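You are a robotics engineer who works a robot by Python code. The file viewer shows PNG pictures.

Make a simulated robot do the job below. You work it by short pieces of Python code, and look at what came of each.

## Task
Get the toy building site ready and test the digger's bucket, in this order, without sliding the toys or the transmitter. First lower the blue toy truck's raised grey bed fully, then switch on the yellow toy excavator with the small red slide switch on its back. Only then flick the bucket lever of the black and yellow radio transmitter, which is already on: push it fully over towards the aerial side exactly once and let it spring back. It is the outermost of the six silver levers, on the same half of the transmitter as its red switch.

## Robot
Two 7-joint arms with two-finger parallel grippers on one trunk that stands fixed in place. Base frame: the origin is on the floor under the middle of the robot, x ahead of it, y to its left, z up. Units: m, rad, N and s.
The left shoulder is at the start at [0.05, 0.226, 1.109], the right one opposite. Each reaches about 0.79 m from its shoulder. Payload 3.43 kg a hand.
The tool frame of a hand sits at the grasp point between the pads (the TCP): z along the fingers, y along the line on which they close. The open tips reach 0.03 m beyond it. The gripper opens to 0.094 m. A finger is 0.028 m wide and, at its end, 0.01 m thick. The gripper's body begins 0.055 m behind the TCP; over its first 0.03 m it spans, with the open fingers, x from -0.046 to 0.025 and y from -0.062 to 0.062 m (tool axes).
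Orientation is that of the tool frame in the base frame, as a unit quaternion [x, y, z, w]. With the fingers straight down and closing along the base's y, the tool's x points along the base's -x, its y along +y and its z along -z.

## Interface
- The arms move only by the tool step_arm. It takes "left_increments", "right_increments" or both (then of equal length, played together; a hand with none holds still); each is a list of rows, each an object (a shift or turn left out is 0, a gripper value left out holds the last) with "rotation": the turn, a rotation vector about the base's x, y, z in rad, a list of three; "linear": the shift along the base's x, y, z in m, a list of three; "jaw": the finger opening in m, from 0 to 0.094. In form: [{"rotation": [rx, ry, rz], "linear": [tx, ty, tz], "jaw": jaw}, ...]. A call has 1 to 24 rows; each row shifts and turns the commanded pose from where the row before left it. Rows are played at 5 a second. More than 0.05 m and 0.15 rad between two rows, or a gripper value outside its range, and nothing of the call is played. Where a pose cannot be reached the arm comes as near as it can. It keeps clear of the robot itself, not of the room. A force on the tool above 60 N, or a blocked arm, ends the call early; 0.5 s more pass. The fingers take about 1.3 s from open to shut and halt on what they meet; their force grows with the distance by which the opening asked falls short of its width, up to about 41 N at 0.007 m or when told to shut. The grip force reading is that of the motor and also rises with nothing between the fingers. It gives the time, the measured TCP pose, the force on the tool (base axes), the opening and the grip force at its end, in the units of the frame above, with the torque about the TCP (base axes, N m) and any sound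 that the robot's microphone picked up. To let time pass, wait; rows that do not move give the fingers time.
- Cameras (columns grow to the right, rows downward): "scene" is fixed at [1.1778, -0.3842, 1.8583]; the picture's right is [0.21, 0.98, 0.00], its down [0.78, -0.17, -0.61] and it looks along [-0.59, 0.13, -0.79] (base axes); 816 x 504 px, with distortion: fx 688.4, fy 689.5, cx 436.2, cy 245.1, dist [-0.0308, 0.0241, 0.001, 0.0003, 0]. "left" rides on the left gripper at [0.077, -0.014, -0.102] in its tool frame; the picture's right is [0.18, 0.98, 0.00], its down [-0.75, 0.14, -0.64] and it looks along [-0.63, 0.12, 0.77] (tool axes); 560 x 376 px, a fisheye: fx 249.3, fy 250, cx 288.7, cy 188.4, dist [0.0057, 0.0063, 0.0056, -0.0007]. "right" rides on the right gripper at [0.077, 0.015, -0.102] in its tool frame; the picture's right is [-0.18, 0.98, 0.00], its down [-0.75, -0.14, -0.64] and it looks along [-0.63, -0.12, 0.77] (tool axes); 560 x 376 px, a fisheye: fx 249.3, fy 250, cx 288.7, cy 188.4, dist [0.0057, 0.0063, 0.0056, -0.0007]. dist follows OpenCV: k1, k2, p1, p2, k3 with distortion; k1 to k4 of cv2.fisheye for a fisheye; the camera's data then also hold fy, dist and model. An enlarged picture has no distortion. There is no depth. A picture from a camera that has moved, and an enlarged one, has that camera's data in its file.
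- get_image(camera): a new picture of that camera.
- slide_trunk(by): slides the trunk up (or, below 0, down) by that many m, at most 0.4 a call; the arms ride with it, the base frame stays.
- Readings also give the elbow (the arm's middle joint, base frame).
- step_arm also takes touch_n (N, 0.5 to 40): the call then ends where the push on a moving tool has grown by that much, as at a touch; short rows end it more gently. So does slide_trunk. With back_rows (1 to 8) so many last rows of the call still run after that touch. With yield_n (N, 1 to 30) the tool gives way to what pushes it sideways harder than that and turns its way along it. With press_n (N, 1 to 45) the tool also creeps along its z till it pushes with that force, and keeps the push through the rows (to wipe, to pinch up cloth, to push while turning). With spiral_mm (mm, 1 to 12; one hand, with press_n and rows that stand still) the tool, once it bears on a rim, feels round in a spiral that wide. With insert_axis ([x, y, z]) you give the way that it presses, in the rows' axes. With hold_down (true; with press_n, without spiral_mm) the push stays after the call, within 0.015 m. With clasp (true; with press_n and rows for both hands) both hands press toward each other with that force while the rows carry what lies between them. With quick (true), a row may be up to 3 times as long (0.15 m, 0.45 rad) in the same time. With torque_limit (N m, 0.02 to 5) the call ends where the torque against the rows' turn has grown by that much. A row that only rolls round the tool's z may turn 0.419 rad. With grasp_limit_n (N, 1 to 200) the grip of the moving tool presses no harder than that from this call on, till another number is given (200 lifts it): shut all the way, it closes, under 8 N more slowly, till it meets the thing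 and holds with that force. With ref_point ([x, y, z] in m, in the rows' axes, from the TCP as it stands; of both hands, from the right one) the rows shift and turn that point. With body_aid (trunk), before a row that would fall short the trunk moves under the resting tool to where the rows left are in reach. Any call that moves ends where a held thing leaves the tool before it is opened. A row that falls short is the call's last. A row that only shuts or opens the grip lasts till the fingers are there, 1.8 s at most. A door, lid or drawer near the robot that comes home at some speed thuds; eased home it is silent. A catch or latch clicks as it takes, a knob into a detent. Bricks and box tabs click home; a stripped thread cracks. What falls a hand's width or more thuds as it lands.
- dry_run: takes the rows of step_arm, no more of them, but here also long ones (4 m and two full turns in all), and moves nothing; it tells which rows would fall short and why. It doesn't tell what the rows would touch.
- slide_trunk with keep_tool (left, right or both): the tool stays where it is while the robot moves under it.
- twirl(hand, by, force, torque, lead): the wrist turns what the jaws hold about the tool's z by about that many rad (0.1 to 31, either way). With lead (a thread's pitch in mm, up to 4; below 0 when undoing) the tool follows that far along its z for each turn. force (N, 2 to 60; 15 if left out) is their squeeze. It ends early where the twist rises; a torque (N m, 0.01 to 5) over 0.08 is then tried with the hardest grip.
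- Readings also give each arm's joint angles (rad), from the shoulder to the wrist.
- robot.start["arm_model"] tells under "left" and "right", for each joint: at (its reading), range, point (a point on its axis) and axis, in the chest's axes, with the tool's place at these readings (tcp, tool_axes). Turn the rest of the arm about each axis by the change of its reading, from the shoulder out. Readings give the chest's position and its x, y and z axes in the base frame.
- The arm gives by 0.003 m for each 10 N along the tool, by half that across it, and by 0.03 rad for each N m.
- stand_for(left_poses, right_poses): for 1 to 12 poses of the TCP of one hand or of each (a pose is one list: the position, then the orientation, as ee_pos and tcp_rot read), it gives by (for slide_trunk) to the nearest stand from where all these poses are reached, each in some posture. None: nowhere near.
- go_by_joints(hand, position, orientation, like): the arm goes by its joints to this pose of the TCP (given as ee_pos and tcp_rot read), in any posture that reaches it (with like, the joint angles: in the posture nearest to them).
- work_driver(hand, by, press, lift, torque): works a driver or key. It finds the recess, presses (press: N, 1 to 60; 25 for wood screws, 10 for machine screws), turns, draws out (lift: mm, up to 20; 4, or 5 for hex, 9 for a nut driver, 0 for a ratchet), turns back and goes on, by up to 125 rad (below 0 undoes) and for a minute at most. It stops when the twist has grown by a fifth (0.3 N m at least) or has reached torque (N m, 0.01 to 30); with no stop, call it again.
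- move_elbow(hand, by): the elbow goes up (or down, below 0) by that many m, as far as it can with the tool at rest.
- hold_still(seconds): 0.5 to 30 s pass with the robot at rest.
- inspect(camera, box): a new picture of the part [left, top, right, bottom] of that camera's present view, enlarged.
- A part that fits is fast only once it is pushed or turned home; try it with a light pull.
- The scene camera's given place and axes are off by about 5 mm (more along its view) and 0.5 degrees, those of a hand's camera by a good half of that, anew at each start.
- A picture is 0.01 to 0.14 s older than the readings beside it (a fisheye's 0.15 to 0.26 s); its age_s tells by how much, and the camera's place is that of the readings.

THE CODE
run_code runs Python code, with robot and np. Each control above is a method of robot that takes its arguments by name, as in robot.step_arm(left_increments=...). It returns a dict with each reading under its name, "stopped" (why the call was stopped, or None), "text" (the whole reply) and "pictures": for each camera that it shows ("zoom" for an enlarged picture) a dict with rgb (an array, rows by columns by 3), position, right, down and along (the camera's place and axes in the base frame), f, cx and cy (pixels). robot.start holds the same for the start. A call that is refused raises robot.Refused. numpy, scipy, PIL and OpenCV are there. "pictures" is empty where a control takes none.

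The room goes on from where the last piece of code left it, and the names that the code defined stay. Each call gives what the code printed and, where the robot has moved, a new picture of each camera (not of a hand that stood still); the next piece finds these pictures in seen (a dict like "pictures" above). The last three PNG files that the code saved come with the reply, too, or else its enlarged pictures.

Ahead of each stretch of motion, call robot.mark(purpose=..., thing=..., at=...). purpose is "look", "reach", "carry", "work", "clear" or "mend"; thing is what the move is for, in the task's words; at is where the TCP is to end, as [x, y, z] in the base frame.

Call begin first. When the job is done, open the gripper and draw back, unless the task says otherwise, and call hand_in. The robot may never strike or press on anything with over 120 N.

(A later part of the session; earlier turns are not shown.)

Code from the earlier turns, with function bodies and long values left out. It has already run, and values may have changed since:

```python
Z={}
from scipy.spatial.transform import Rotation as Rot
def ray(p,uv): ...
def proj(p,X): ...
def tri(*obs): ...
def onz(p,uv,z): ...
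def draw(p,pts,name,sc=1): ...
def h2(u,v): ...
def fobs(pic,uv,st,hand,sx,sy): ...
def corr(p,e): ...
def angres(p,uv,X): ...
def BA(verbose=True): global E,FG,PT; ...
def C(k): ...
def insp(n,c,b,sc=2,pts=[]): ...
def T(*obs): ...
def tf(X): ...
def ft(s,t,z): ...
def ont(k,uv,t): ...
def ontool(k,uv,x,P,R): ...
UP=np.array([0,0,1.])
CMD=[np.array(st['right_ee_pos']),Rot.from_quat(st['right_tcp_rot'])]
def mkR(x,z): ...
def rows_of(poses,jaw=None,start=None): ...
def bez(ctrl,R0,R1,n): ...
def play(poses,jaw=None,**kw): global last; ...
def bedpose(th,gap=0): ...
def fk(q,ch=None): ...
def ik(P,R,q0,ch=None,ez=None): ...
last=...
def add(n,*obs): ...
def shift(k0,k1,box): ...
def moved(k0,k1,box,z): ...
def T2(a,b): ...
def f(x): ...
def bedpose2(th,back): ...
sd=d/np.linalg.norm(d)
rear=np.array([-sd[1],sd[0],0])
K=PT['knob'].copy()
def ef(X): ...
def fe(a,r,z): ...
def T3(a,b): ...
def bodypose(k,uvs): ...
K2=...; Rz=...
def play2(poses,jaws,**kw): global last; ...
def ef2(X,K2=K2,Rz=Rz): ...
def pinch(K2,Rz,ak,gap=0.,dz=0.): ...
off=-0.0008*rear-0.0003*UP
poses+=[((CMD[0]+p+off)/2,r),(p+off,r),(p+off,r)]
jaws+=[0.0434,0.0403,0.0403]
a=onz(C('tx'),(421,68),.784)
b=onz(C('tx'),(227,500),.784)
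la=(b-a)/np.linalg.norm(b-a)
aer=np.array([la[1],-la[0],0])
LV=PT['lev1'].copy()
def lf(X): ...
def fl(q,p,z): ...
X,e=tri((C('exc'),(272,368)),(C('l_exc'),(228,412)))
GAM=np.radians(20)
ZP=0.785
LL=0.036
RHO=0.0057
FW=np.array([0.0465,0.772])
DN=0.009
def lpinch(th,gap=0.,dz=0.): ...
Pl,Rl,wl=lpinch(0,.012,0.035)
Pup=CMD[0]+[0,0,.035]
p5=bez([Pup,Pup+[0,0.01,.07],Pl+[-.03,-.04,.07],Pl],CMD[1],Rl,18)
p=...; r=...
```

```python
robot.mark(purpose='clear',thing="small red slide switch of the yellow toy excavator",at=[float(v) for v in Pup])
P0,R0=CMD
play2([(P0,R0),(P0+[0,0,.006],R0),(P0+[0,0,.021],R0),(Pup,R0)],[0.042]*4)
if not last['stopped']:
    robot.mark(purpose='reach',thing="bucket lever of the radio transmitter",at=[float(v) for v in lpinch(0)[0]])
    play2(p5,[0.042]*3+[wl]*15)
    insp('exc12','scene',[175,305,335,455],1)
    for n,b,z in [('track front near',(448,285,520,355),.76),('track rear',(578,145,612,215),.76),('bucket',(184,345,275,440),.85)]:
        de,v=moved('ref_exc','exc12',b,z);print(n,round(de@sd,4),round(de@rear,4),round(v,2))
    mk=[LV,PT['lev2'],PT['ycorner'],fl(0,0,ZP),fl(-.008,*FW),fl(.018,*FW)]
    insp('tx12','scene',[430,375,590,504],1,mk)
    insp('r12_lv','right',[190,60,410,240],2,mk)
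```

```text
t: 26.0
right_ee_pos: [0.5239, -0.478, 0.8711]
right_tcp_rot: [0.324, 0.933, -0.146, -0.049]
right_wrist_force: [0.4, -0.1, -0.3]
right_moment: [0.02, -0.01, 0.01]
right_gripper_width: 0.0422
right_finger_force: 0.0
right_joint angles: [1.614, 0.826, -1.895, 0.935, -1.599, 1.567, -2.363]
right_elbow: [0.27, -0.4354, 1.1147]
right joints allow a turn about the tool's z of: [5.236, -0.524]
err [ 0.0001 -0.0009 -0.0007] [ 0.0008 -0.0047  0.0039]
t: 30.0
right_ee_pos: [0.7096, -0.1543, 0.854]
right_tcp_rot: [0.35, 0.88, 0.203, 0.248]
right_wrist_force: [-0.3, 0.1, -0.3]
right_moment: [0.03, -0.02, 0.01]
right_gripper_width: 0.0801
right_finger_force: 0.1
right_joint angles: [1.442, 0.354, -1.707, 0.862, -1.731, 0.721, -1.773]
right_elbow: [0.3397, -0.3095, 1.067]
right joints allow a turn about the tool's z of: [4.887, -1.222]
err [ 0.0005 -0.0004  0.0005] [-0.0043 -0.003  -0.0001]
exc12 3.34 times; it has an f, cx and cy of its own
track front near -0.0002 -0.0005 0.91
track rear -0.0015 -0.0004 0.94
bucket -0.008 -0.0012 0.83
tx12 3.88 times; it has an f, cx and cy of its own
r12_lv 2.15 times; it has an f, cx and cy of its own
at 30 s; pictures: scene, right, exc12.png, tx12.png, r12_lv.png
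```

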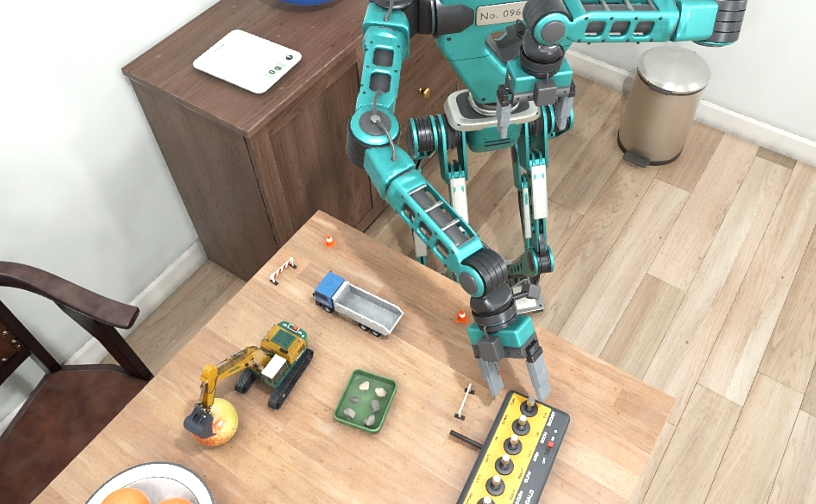

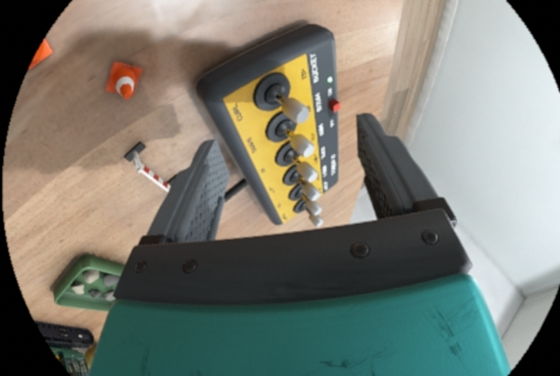

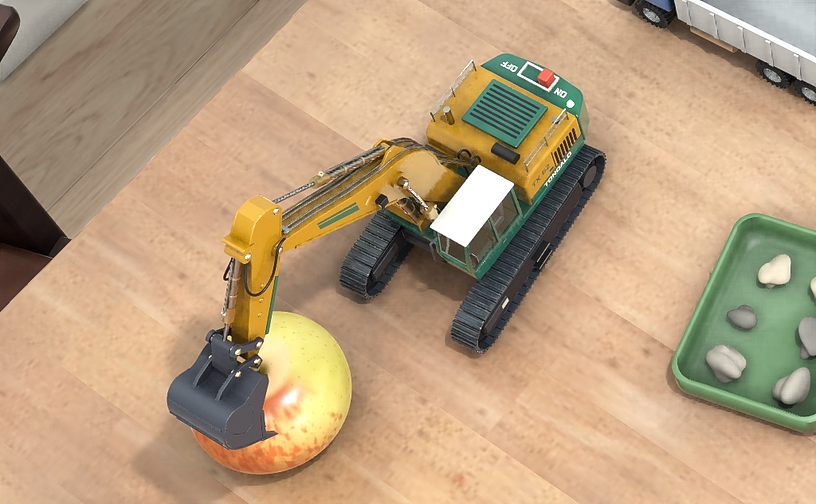

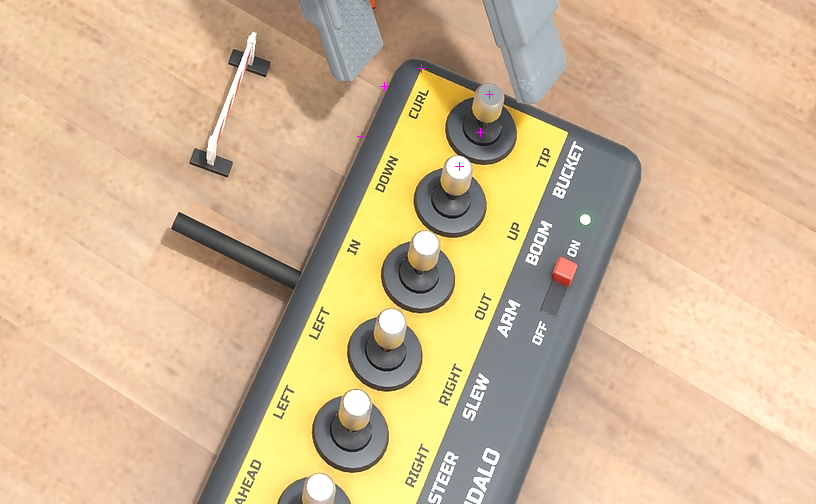

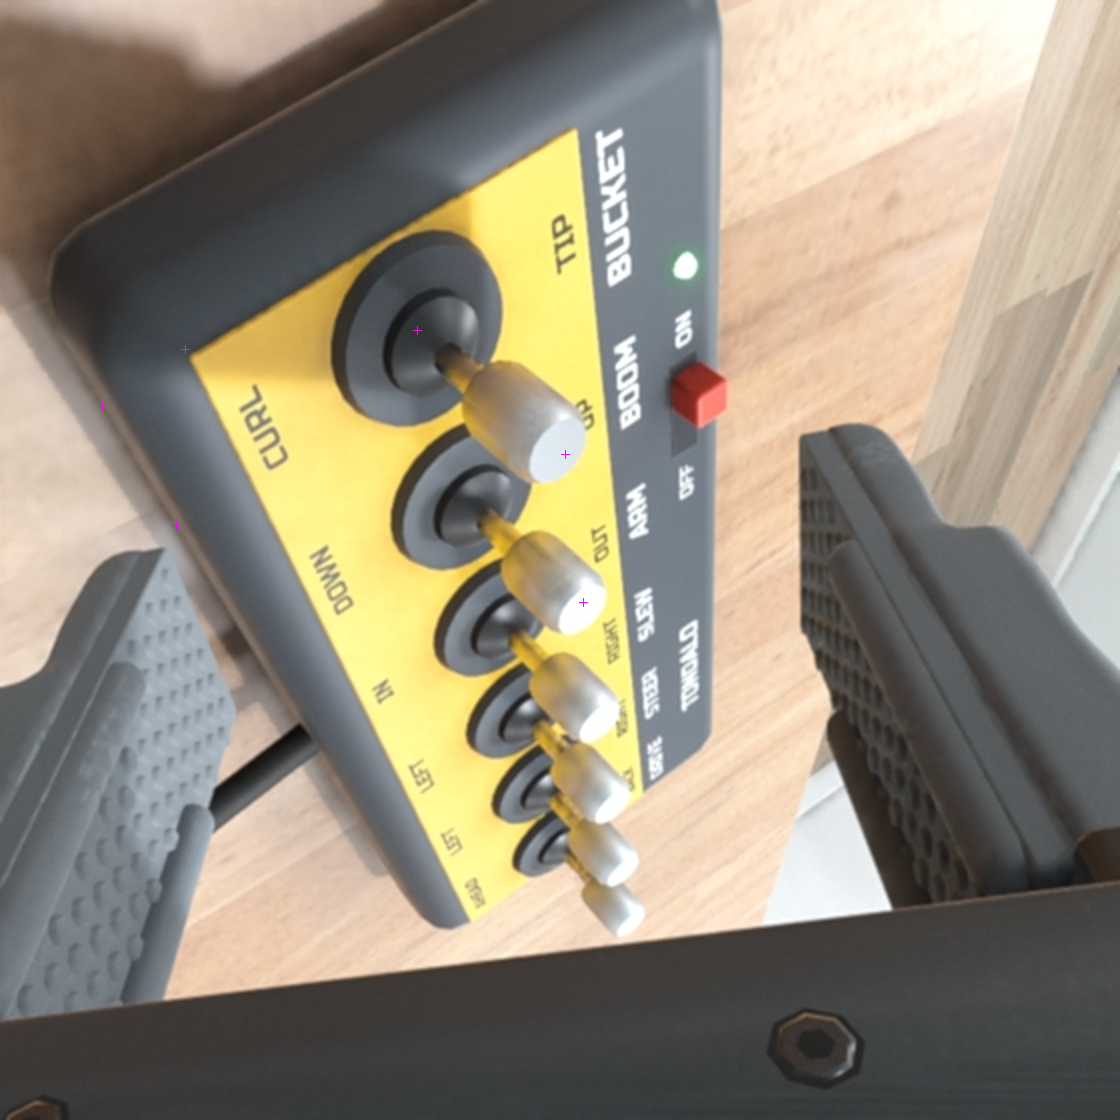

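```python
X,e=T(('lev',(747,260)),('r12_lv',(556,452)));print('lev1',lf(X),e)
X2,e=T(('lev',(599,603)),('r12_lv',(581,607)));print('lev2',lf(X2),e)
print('ycorner',lf(T(('lev',(426,140)),('r12_lv',(192,359)))[0]),lf(T(('lev',(1114,440)),('r12_lv',(576,127)))[0]))
print('ring',lf(T(('lev',(705,420)),('r12_lv',(424,329)))[0]))
for z in(.757,.765,.772):print('wall',lf(onz(C('r12_lv'),h2(150,470),z)))
print('knob r',lf(onz(C('r12_lv'),h2(503,461),.8155)),lf(onz(C('r12_lv'),h2(564,397),.8155)))
LV=np.array([X[0],X[1],X[2]]);LL=X[2]-0.0007-ZP;print(LV,LL)
Pd,Rd,wd=lpinch(0,.011)
play2(bez([CMD[0],Pd],CMD[1],Rd,7),[wl]*7,touch_n=2.5)
P=np.array(last['right_ee_pos']);R=Rot.from_quat(last['right_tcp_rot']);w=last['right_gripper_width']
print(lf(P+R.apply([.0137,-w/2-.0008,.03])),lf(P+R.apply([0,w/2+.0008,.03])))
mk=[LV,fl(0,0,ZP),fl(-.008,*FW),fl(.018,*FW)]
insp('tx13','scene',[430,375,590,504],1,mk)
insp('r13_lv','right',[190,60,410,240],2,mk)
```

```text
lev1 [-0.0004  0.0004  0.8214] [0.0005 0.0005]
lev2 [0.0353 0.0003 0.8209] [0.0002 0.0002]
ycorner [-0.0164  0.0338  0.7856] [-0.016  -0.0338  0.7851]
ring [-0.0011 -0.      0.7869]
wall [0.0177 0.044  0.757 ]
wall [0.0114 0.0448 0.765 ]
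wall [0.0059 0.0454 0.772 ]
knob r [0.0017 0.0062 0.8155] [-0.0022 -0.0054  0.8155]
[ 0.7337 -0.13    0.8214] 0.03571150943321255
t: 32.2
right_ee_pos: [0.7082, -0.1544, 0.8188]
right_tcp_rot: [0.35, 0.88, 0.203, 0.248]
right_wrist_force: [0.3, 0.0, -0.1]
right_moment: [0.02, -0.02, 0.02]
right_gripper_width: 0.0801
right_finger_force: 0.1
right_joint angles: [1.375, 0.321, -1.709, 0.791, -1.733, 0.66, -1.805]
right_elbow: [0.3353, -0.3008, 1.0503]
right joints allow a turn about the tool's z of: [4.887, -1.222]
err [-0.0004 -0.0005  0.0004] [-0.0015 -0.0051 -0.    ]
[-0.0076  0.052   0.7692] [ 0.005  -0.0147  0.8167]
tx13 3.88 times; it has an f, cx and cy of its own
r13_lv 2.15 times; it has an f, cx and cy of its own
at 32 s; pictures: scene, right, tx13.png, r13_lv.png
```

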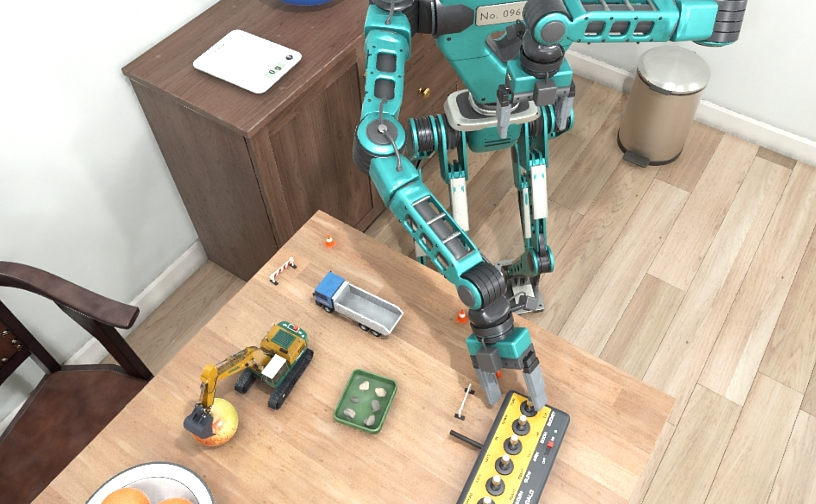

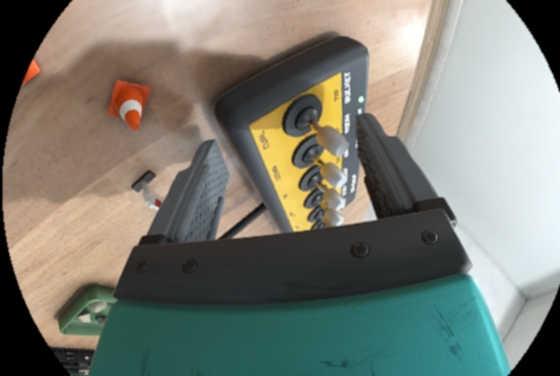

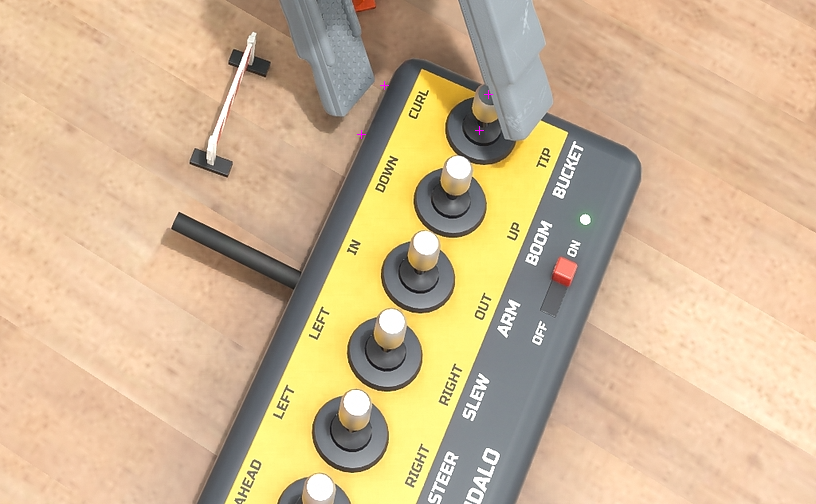

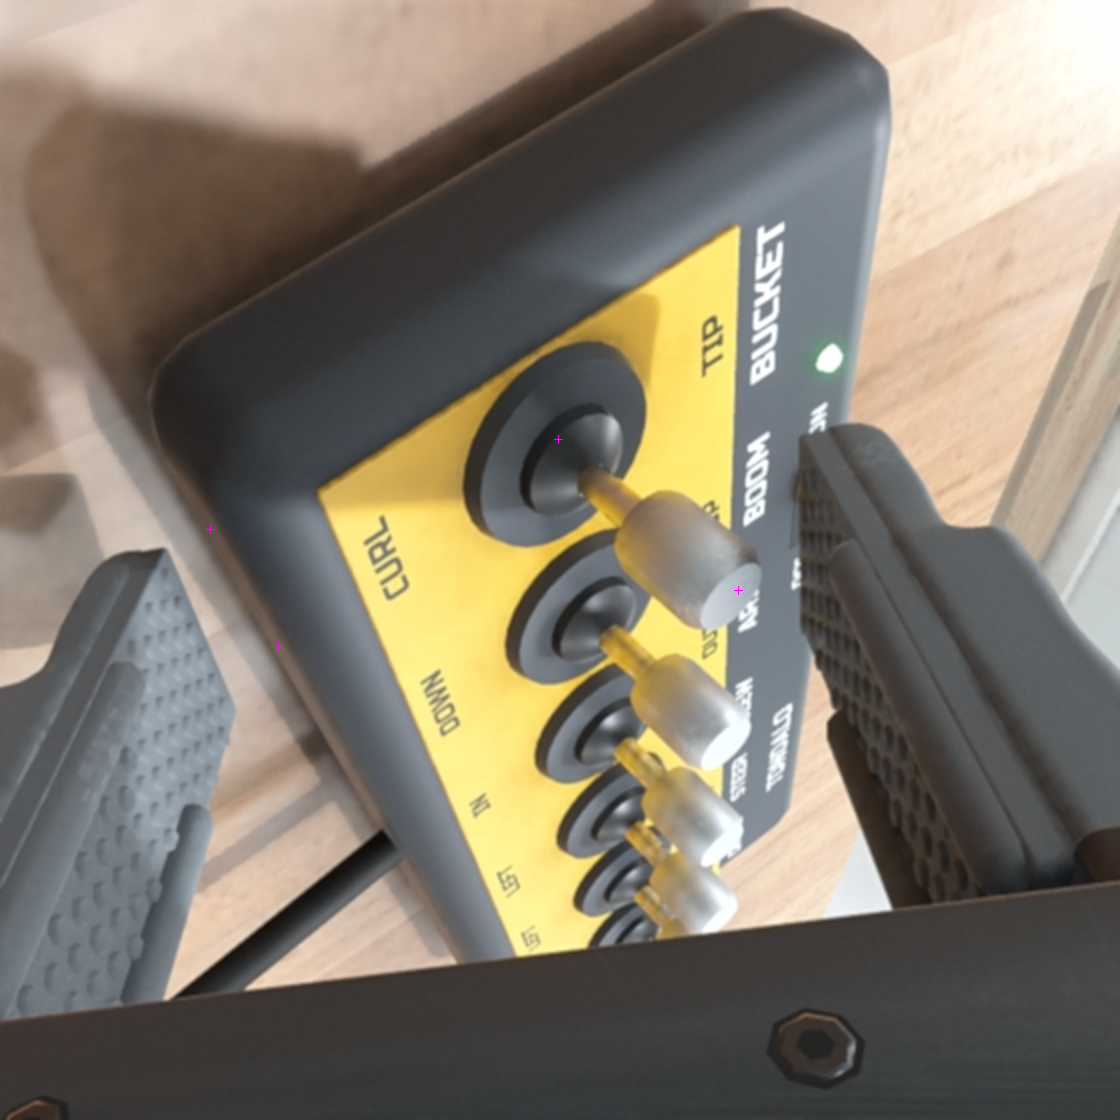

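```python
FW=np.array([0.0455,0.772])
p0,r0,w0=lpinch(0)
poses=[((CMD[0]+p0)/2,r0),(p0,r0)];jaws=[w0+0.005,w0]
for th in(7,14,21,28):
    p,r,w=lpinch(th);poses.append((p,r));jaws.append(w)
w28=w
for th,j in((29,w28-0.0045),(30,w28-0.009)):
    poses.append(lpinch(th)[:2]);jaws.append(j)
print(np.array(jaws))
Pb,Rb,_=lpinch(0,0,.009);Pend=np.array([0.60,-0.20,0.98])
def bz(c,t):
    c=np.array(c)
    while len(c)>1:c=c[:-1]*(1-t)+c[1:]*t
    return c[0]
back=[lpinch(22,0,.001)[:2],lpinch(11,0,.003)[:2],(Pb,Rb)]+[(bz([Pb,Pb+[0,0,.07],Pb+[0,0,.12],Pend],t),Rb) for t in(.06,.16,.3,.46,.62,.77,.89,.97,1)]
bj=[0.075,0.081,0.085,0.085]+[0.094]*8
d=robot.dry_run(right_increments=rows_of(poses+back));print(d['text'])
if 'would fall short' not in d['text']:
    robot.mark(purpose='work',thing="bucket lever of the radio transmitter",at=[float(v) for v in poses[-1][0]])
    play2(poses,jaws,grasp_limit_n=6)
    top=last;ws=last['right_gripper_width']
    Z['r14_lv']=robot.inspect(camera='right',box=[190,60,410,240])['pictures']['zoom'];Z['r14_lv']['cam']='right'
    released=False
    if not last['stopped'] and last['right_finger_force']>4.5 and jaws[-1]+0.001<ws<lpinch(19)[2]:
        robot.mark(purpose='clear',thing="bucket lever of the radio transmitter",at=[float(v) for v in Pend])
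        play2([tuple(CMD)]+back,[0.069]+bj);released=True
    print('released',released,ws)
    draw(C('r14_lv'),[fl(0,(LV[2]-ZP)*np.sin(t),ZP+(LV[2]-ZP)*np.cos(t)) for t in np.radians([0,10,20,30,40])]+[fl(0,0,ZP)],'r14_lv.png',2)
    insp('tx14','scene',[430,375,590,504],1,mk)
    insp('exc14','scene',[175,305,335,455],1)
    for b in[(510,140,600,350),(400,360,500,500)]:print(moved('tx13','tx14',b,.785))
```

```text
[0.0727 0.0677 0.0649 0.0618 0.0584 0.0548 0.0503 0.0458]
every row is in reach
t: 34.3
right_ee_pos: [0.7008, -0.1629, 0.8162]
right_tcp_rot: [0.353, 0.854, 0.273, 0.267]
right_wrist_force: [0.6, 1.4, 3.1]
right_moment: [-0.1, 0.06, 0.03]
right_gripper_width: 0.0538
right_finger_force: 4.4
right_joint angles: [1.335, 0.442, -1.693, 0.944, -1.792, 0.492, -1.714]
right_elbow: [0.3261, -0.3388, 1.0393]
right joints allow a turn about the tool's z of: [5.411, -1.222]
heard: thud
err [-0.0004  0.0006  0.0012] [-0.0078 -0.0006  0.0027]
released False 0.0538
tx14 3.88 times; it has an f, cx and cy of its own
exc14 3.34 times; it has an f, cx and cy of its own
(array([0.0006, 0.0004, 0.    ]), 0.9472052454948425)
(array([0.0004, 0.0001, 0.    ]), 0.9533941149711609)
at 35 s; pictures: scene, right, r14_lv.png, tx14.png, exc14.png
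```

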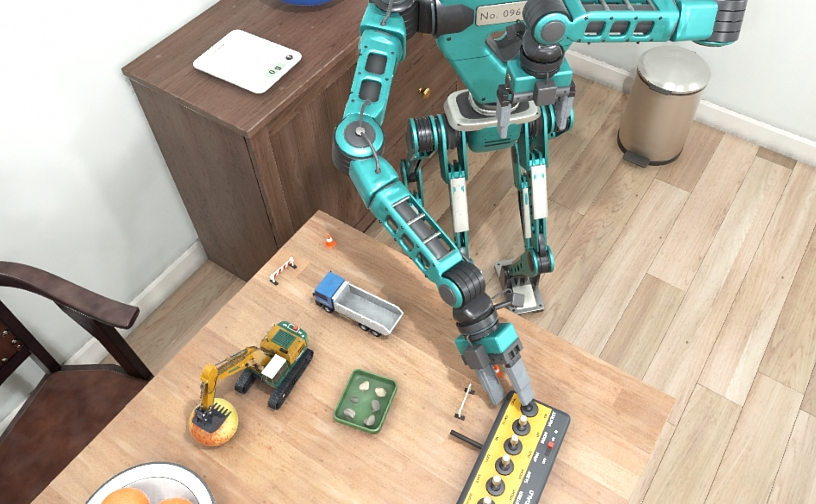

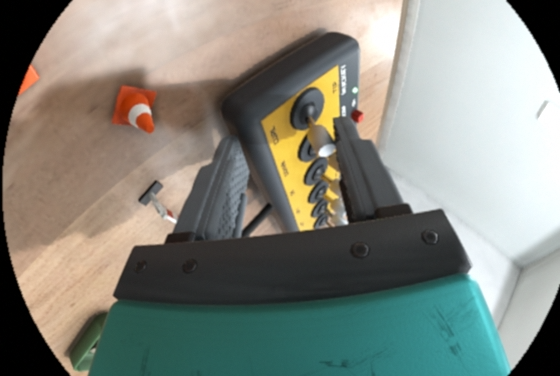

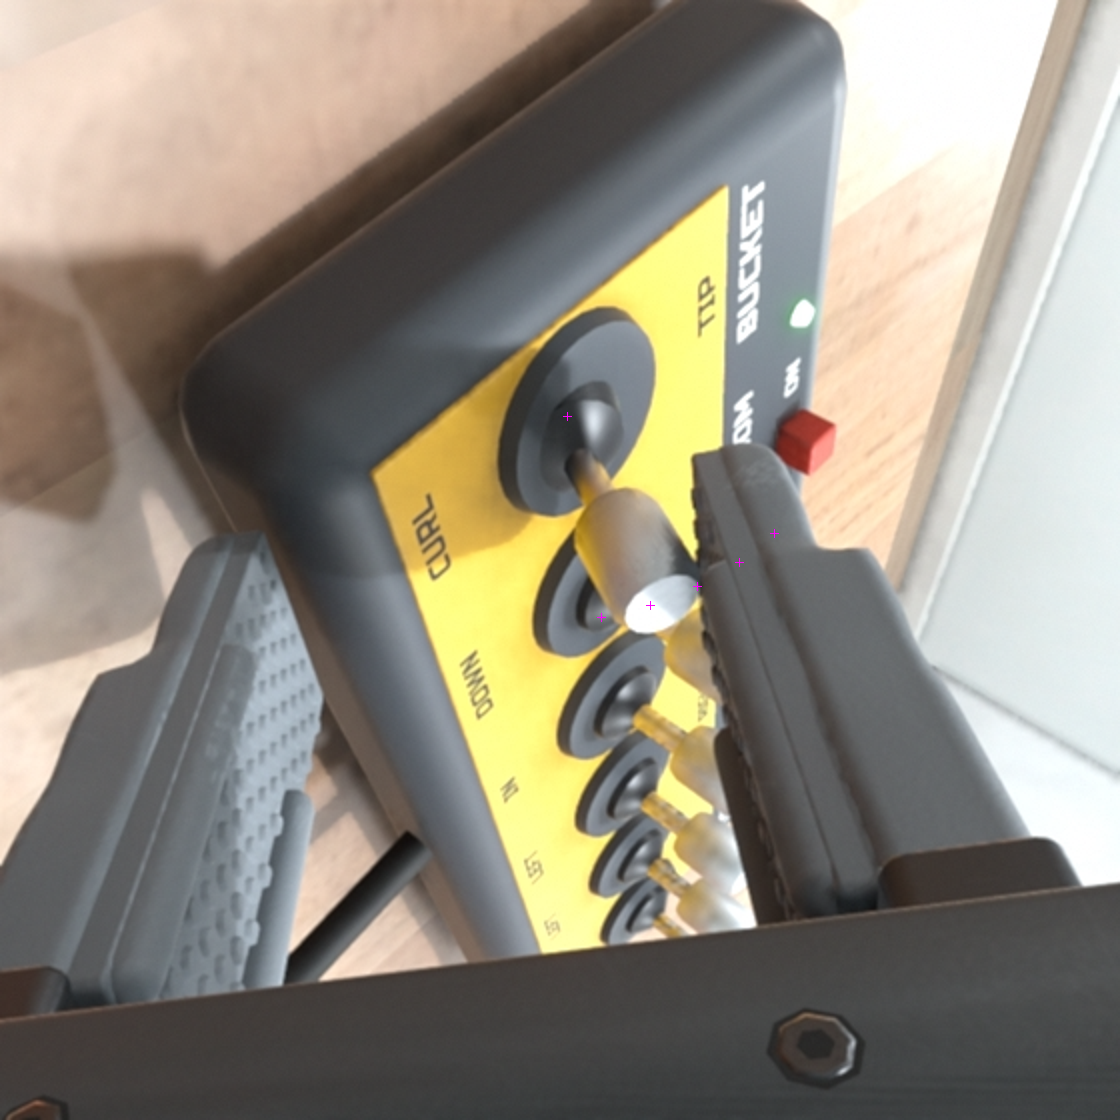

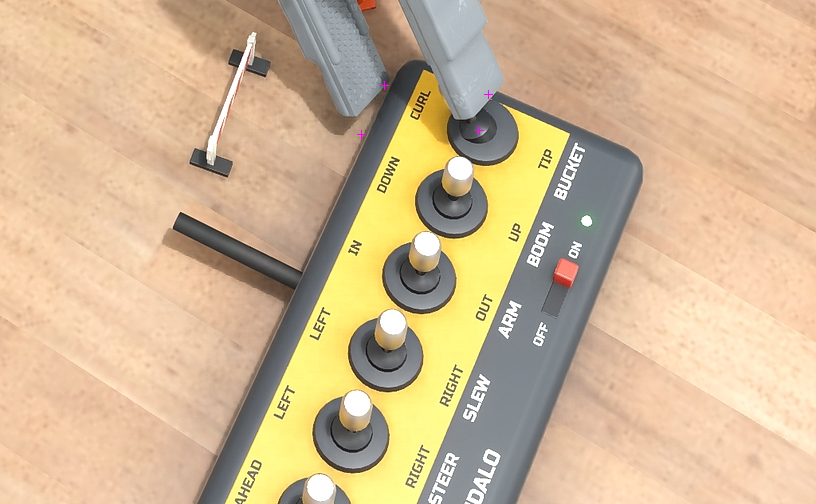

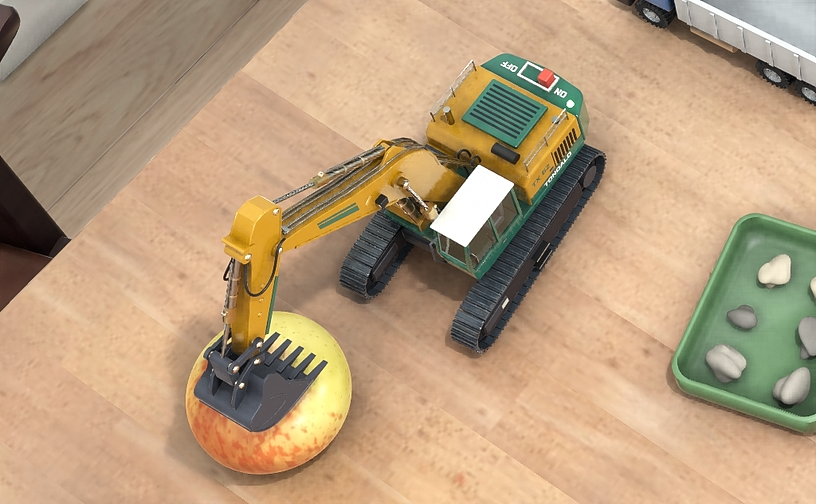

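```python
robot.mark(purpose='clear',thing="bucket lever of the radio transmitter",at=[float(v) for v in Pend])
play2([tuple(CMD)]+back,[0.069]+bj)
insp('tx15','scene',[430,375,590,504],1,mk)
insp('exc15','scene',[175,305,335,455],1)
insp('tr15','scene',[295,250,430,350],1)
for b in[(510,140,600,350),(400,360,500,500),(190,30,275,180)]:print('tx/barrier',moved('tx13','tx15',b,.785))
print('lever',moved('tx','tx15',(470,80,508,125),.82))
print('truck',moved('ref_truck','tr15',(160,235,255,320),.78),'bed',moved('tr5','tr15',(255,170,350,310),.8))
for n,b,z in [('track front near',(448,285,520,355),.76),('track rear',(578,145,612,215),.76),('apple',(300,400,360,470),.79)]:
    print(n,moved('ref_exc','exc15',b,z))
```

```text
t: 38.7
right_ee_pos: [0.5987, -0.1994, 0.9809]
right_tcp_rot: [0.352, 0.878, 0.206, 0.249]
right_wrist_force: [-0.2, 0.0, -0.8]
right_moment: [-0.02, 0.02, -0.04]
right_gripper_width: 0.0938
right_finger_force: 0.1
right_joint angles: [1.735, 0.813, -1.73, 1.632, -1.826, 0.96, -1.45]
right_elbow: [0.2693, -0.4318, 1.1435]
right joints allow a turn about the tool's z of: [4.538, -1.571]
err [-0.0013  0.0006  0.0009] [-0.0012 -0.0045 -0.0039]
tx15 3.88 times; it has an f, cx and cy of its own
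exc15 3.34 times; it has an f, cx and cy of its own
tr15 5.04 times; it has an f, cx and cy of its own
tx/barrier (array([0.0004, 0.0002, 0.    ]), 0.970651388168335)
tx/barrier (array([0.0003, 0.    , 0.    ]), 0.9572553634643555)
tx/barrier (array([ 0., -0.,  0.]), 0.8581554889678955)
lever (array([0.0004, 0.0004, 0.    ]), 0.9866290092468262)
truck (array([-0.0015, -0.0018,  0.    ]), 0.9634292125701904) bed (array([-0., -0.,  0.]), 0.9962385892868042)
track front near (array([ 0.0003, -0.0005,  0.    ]), 0.9106360077857971)
track rear (array([-0.0006, -0.0014,  0.    ]), 0.9359614253044128)
apple (array([0., 0., 0.]), 0.9985597729682922)
at 39 s; pictures: scene, right, tx15.png, exc15.png, tr15.png
```

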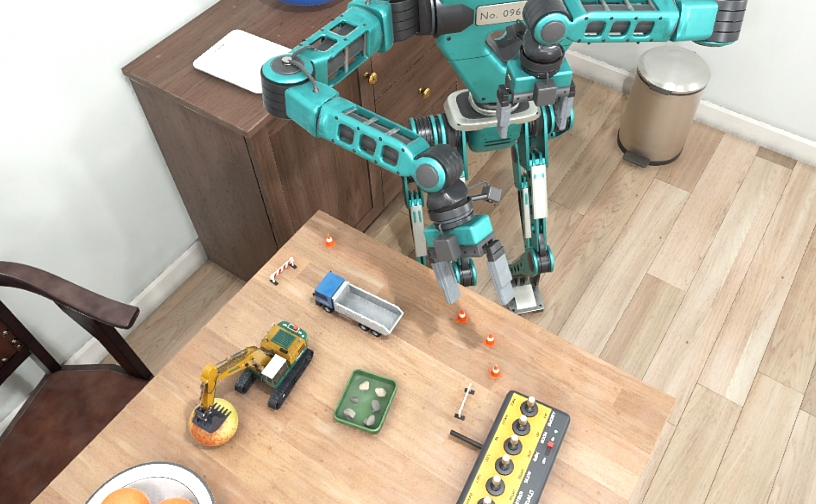

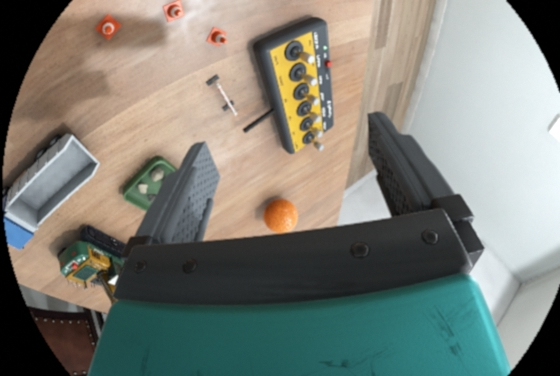

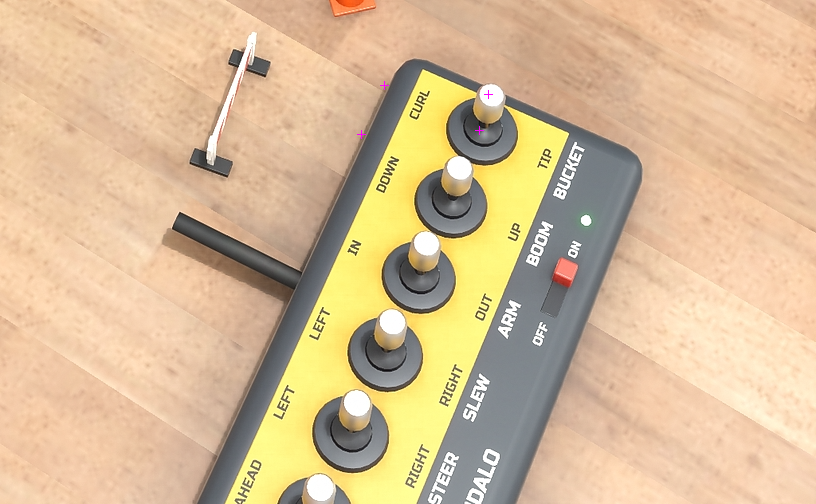

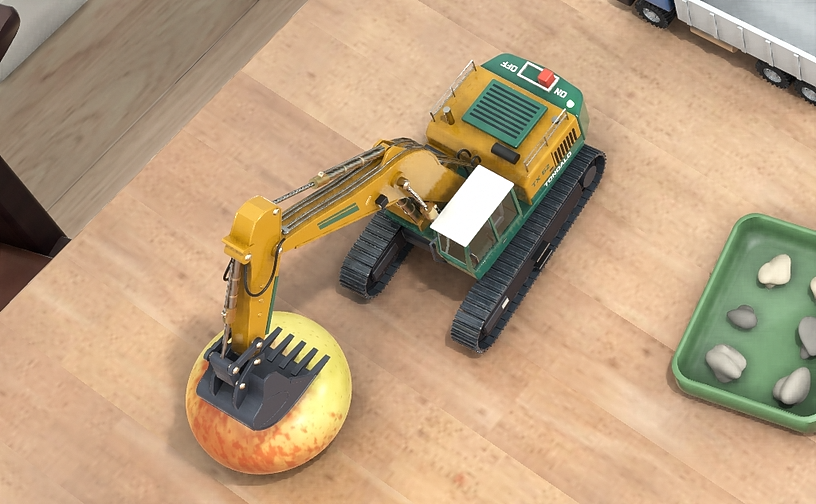

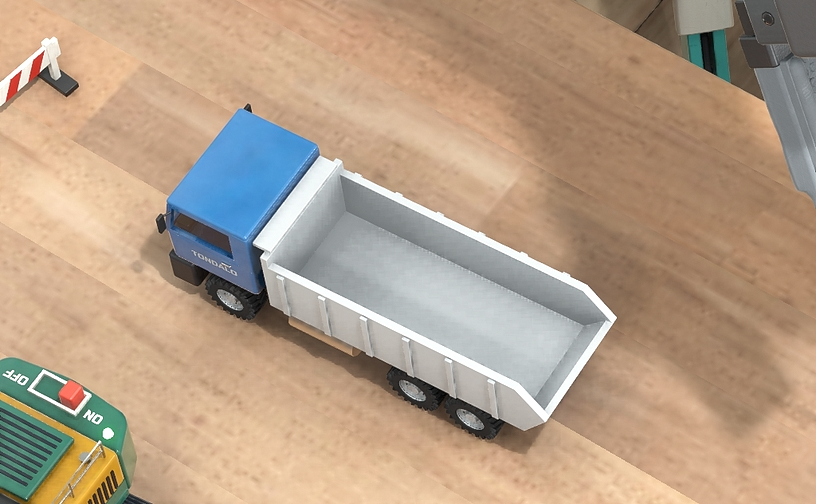

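Request:
hand_in()

```text
Handed in.
```

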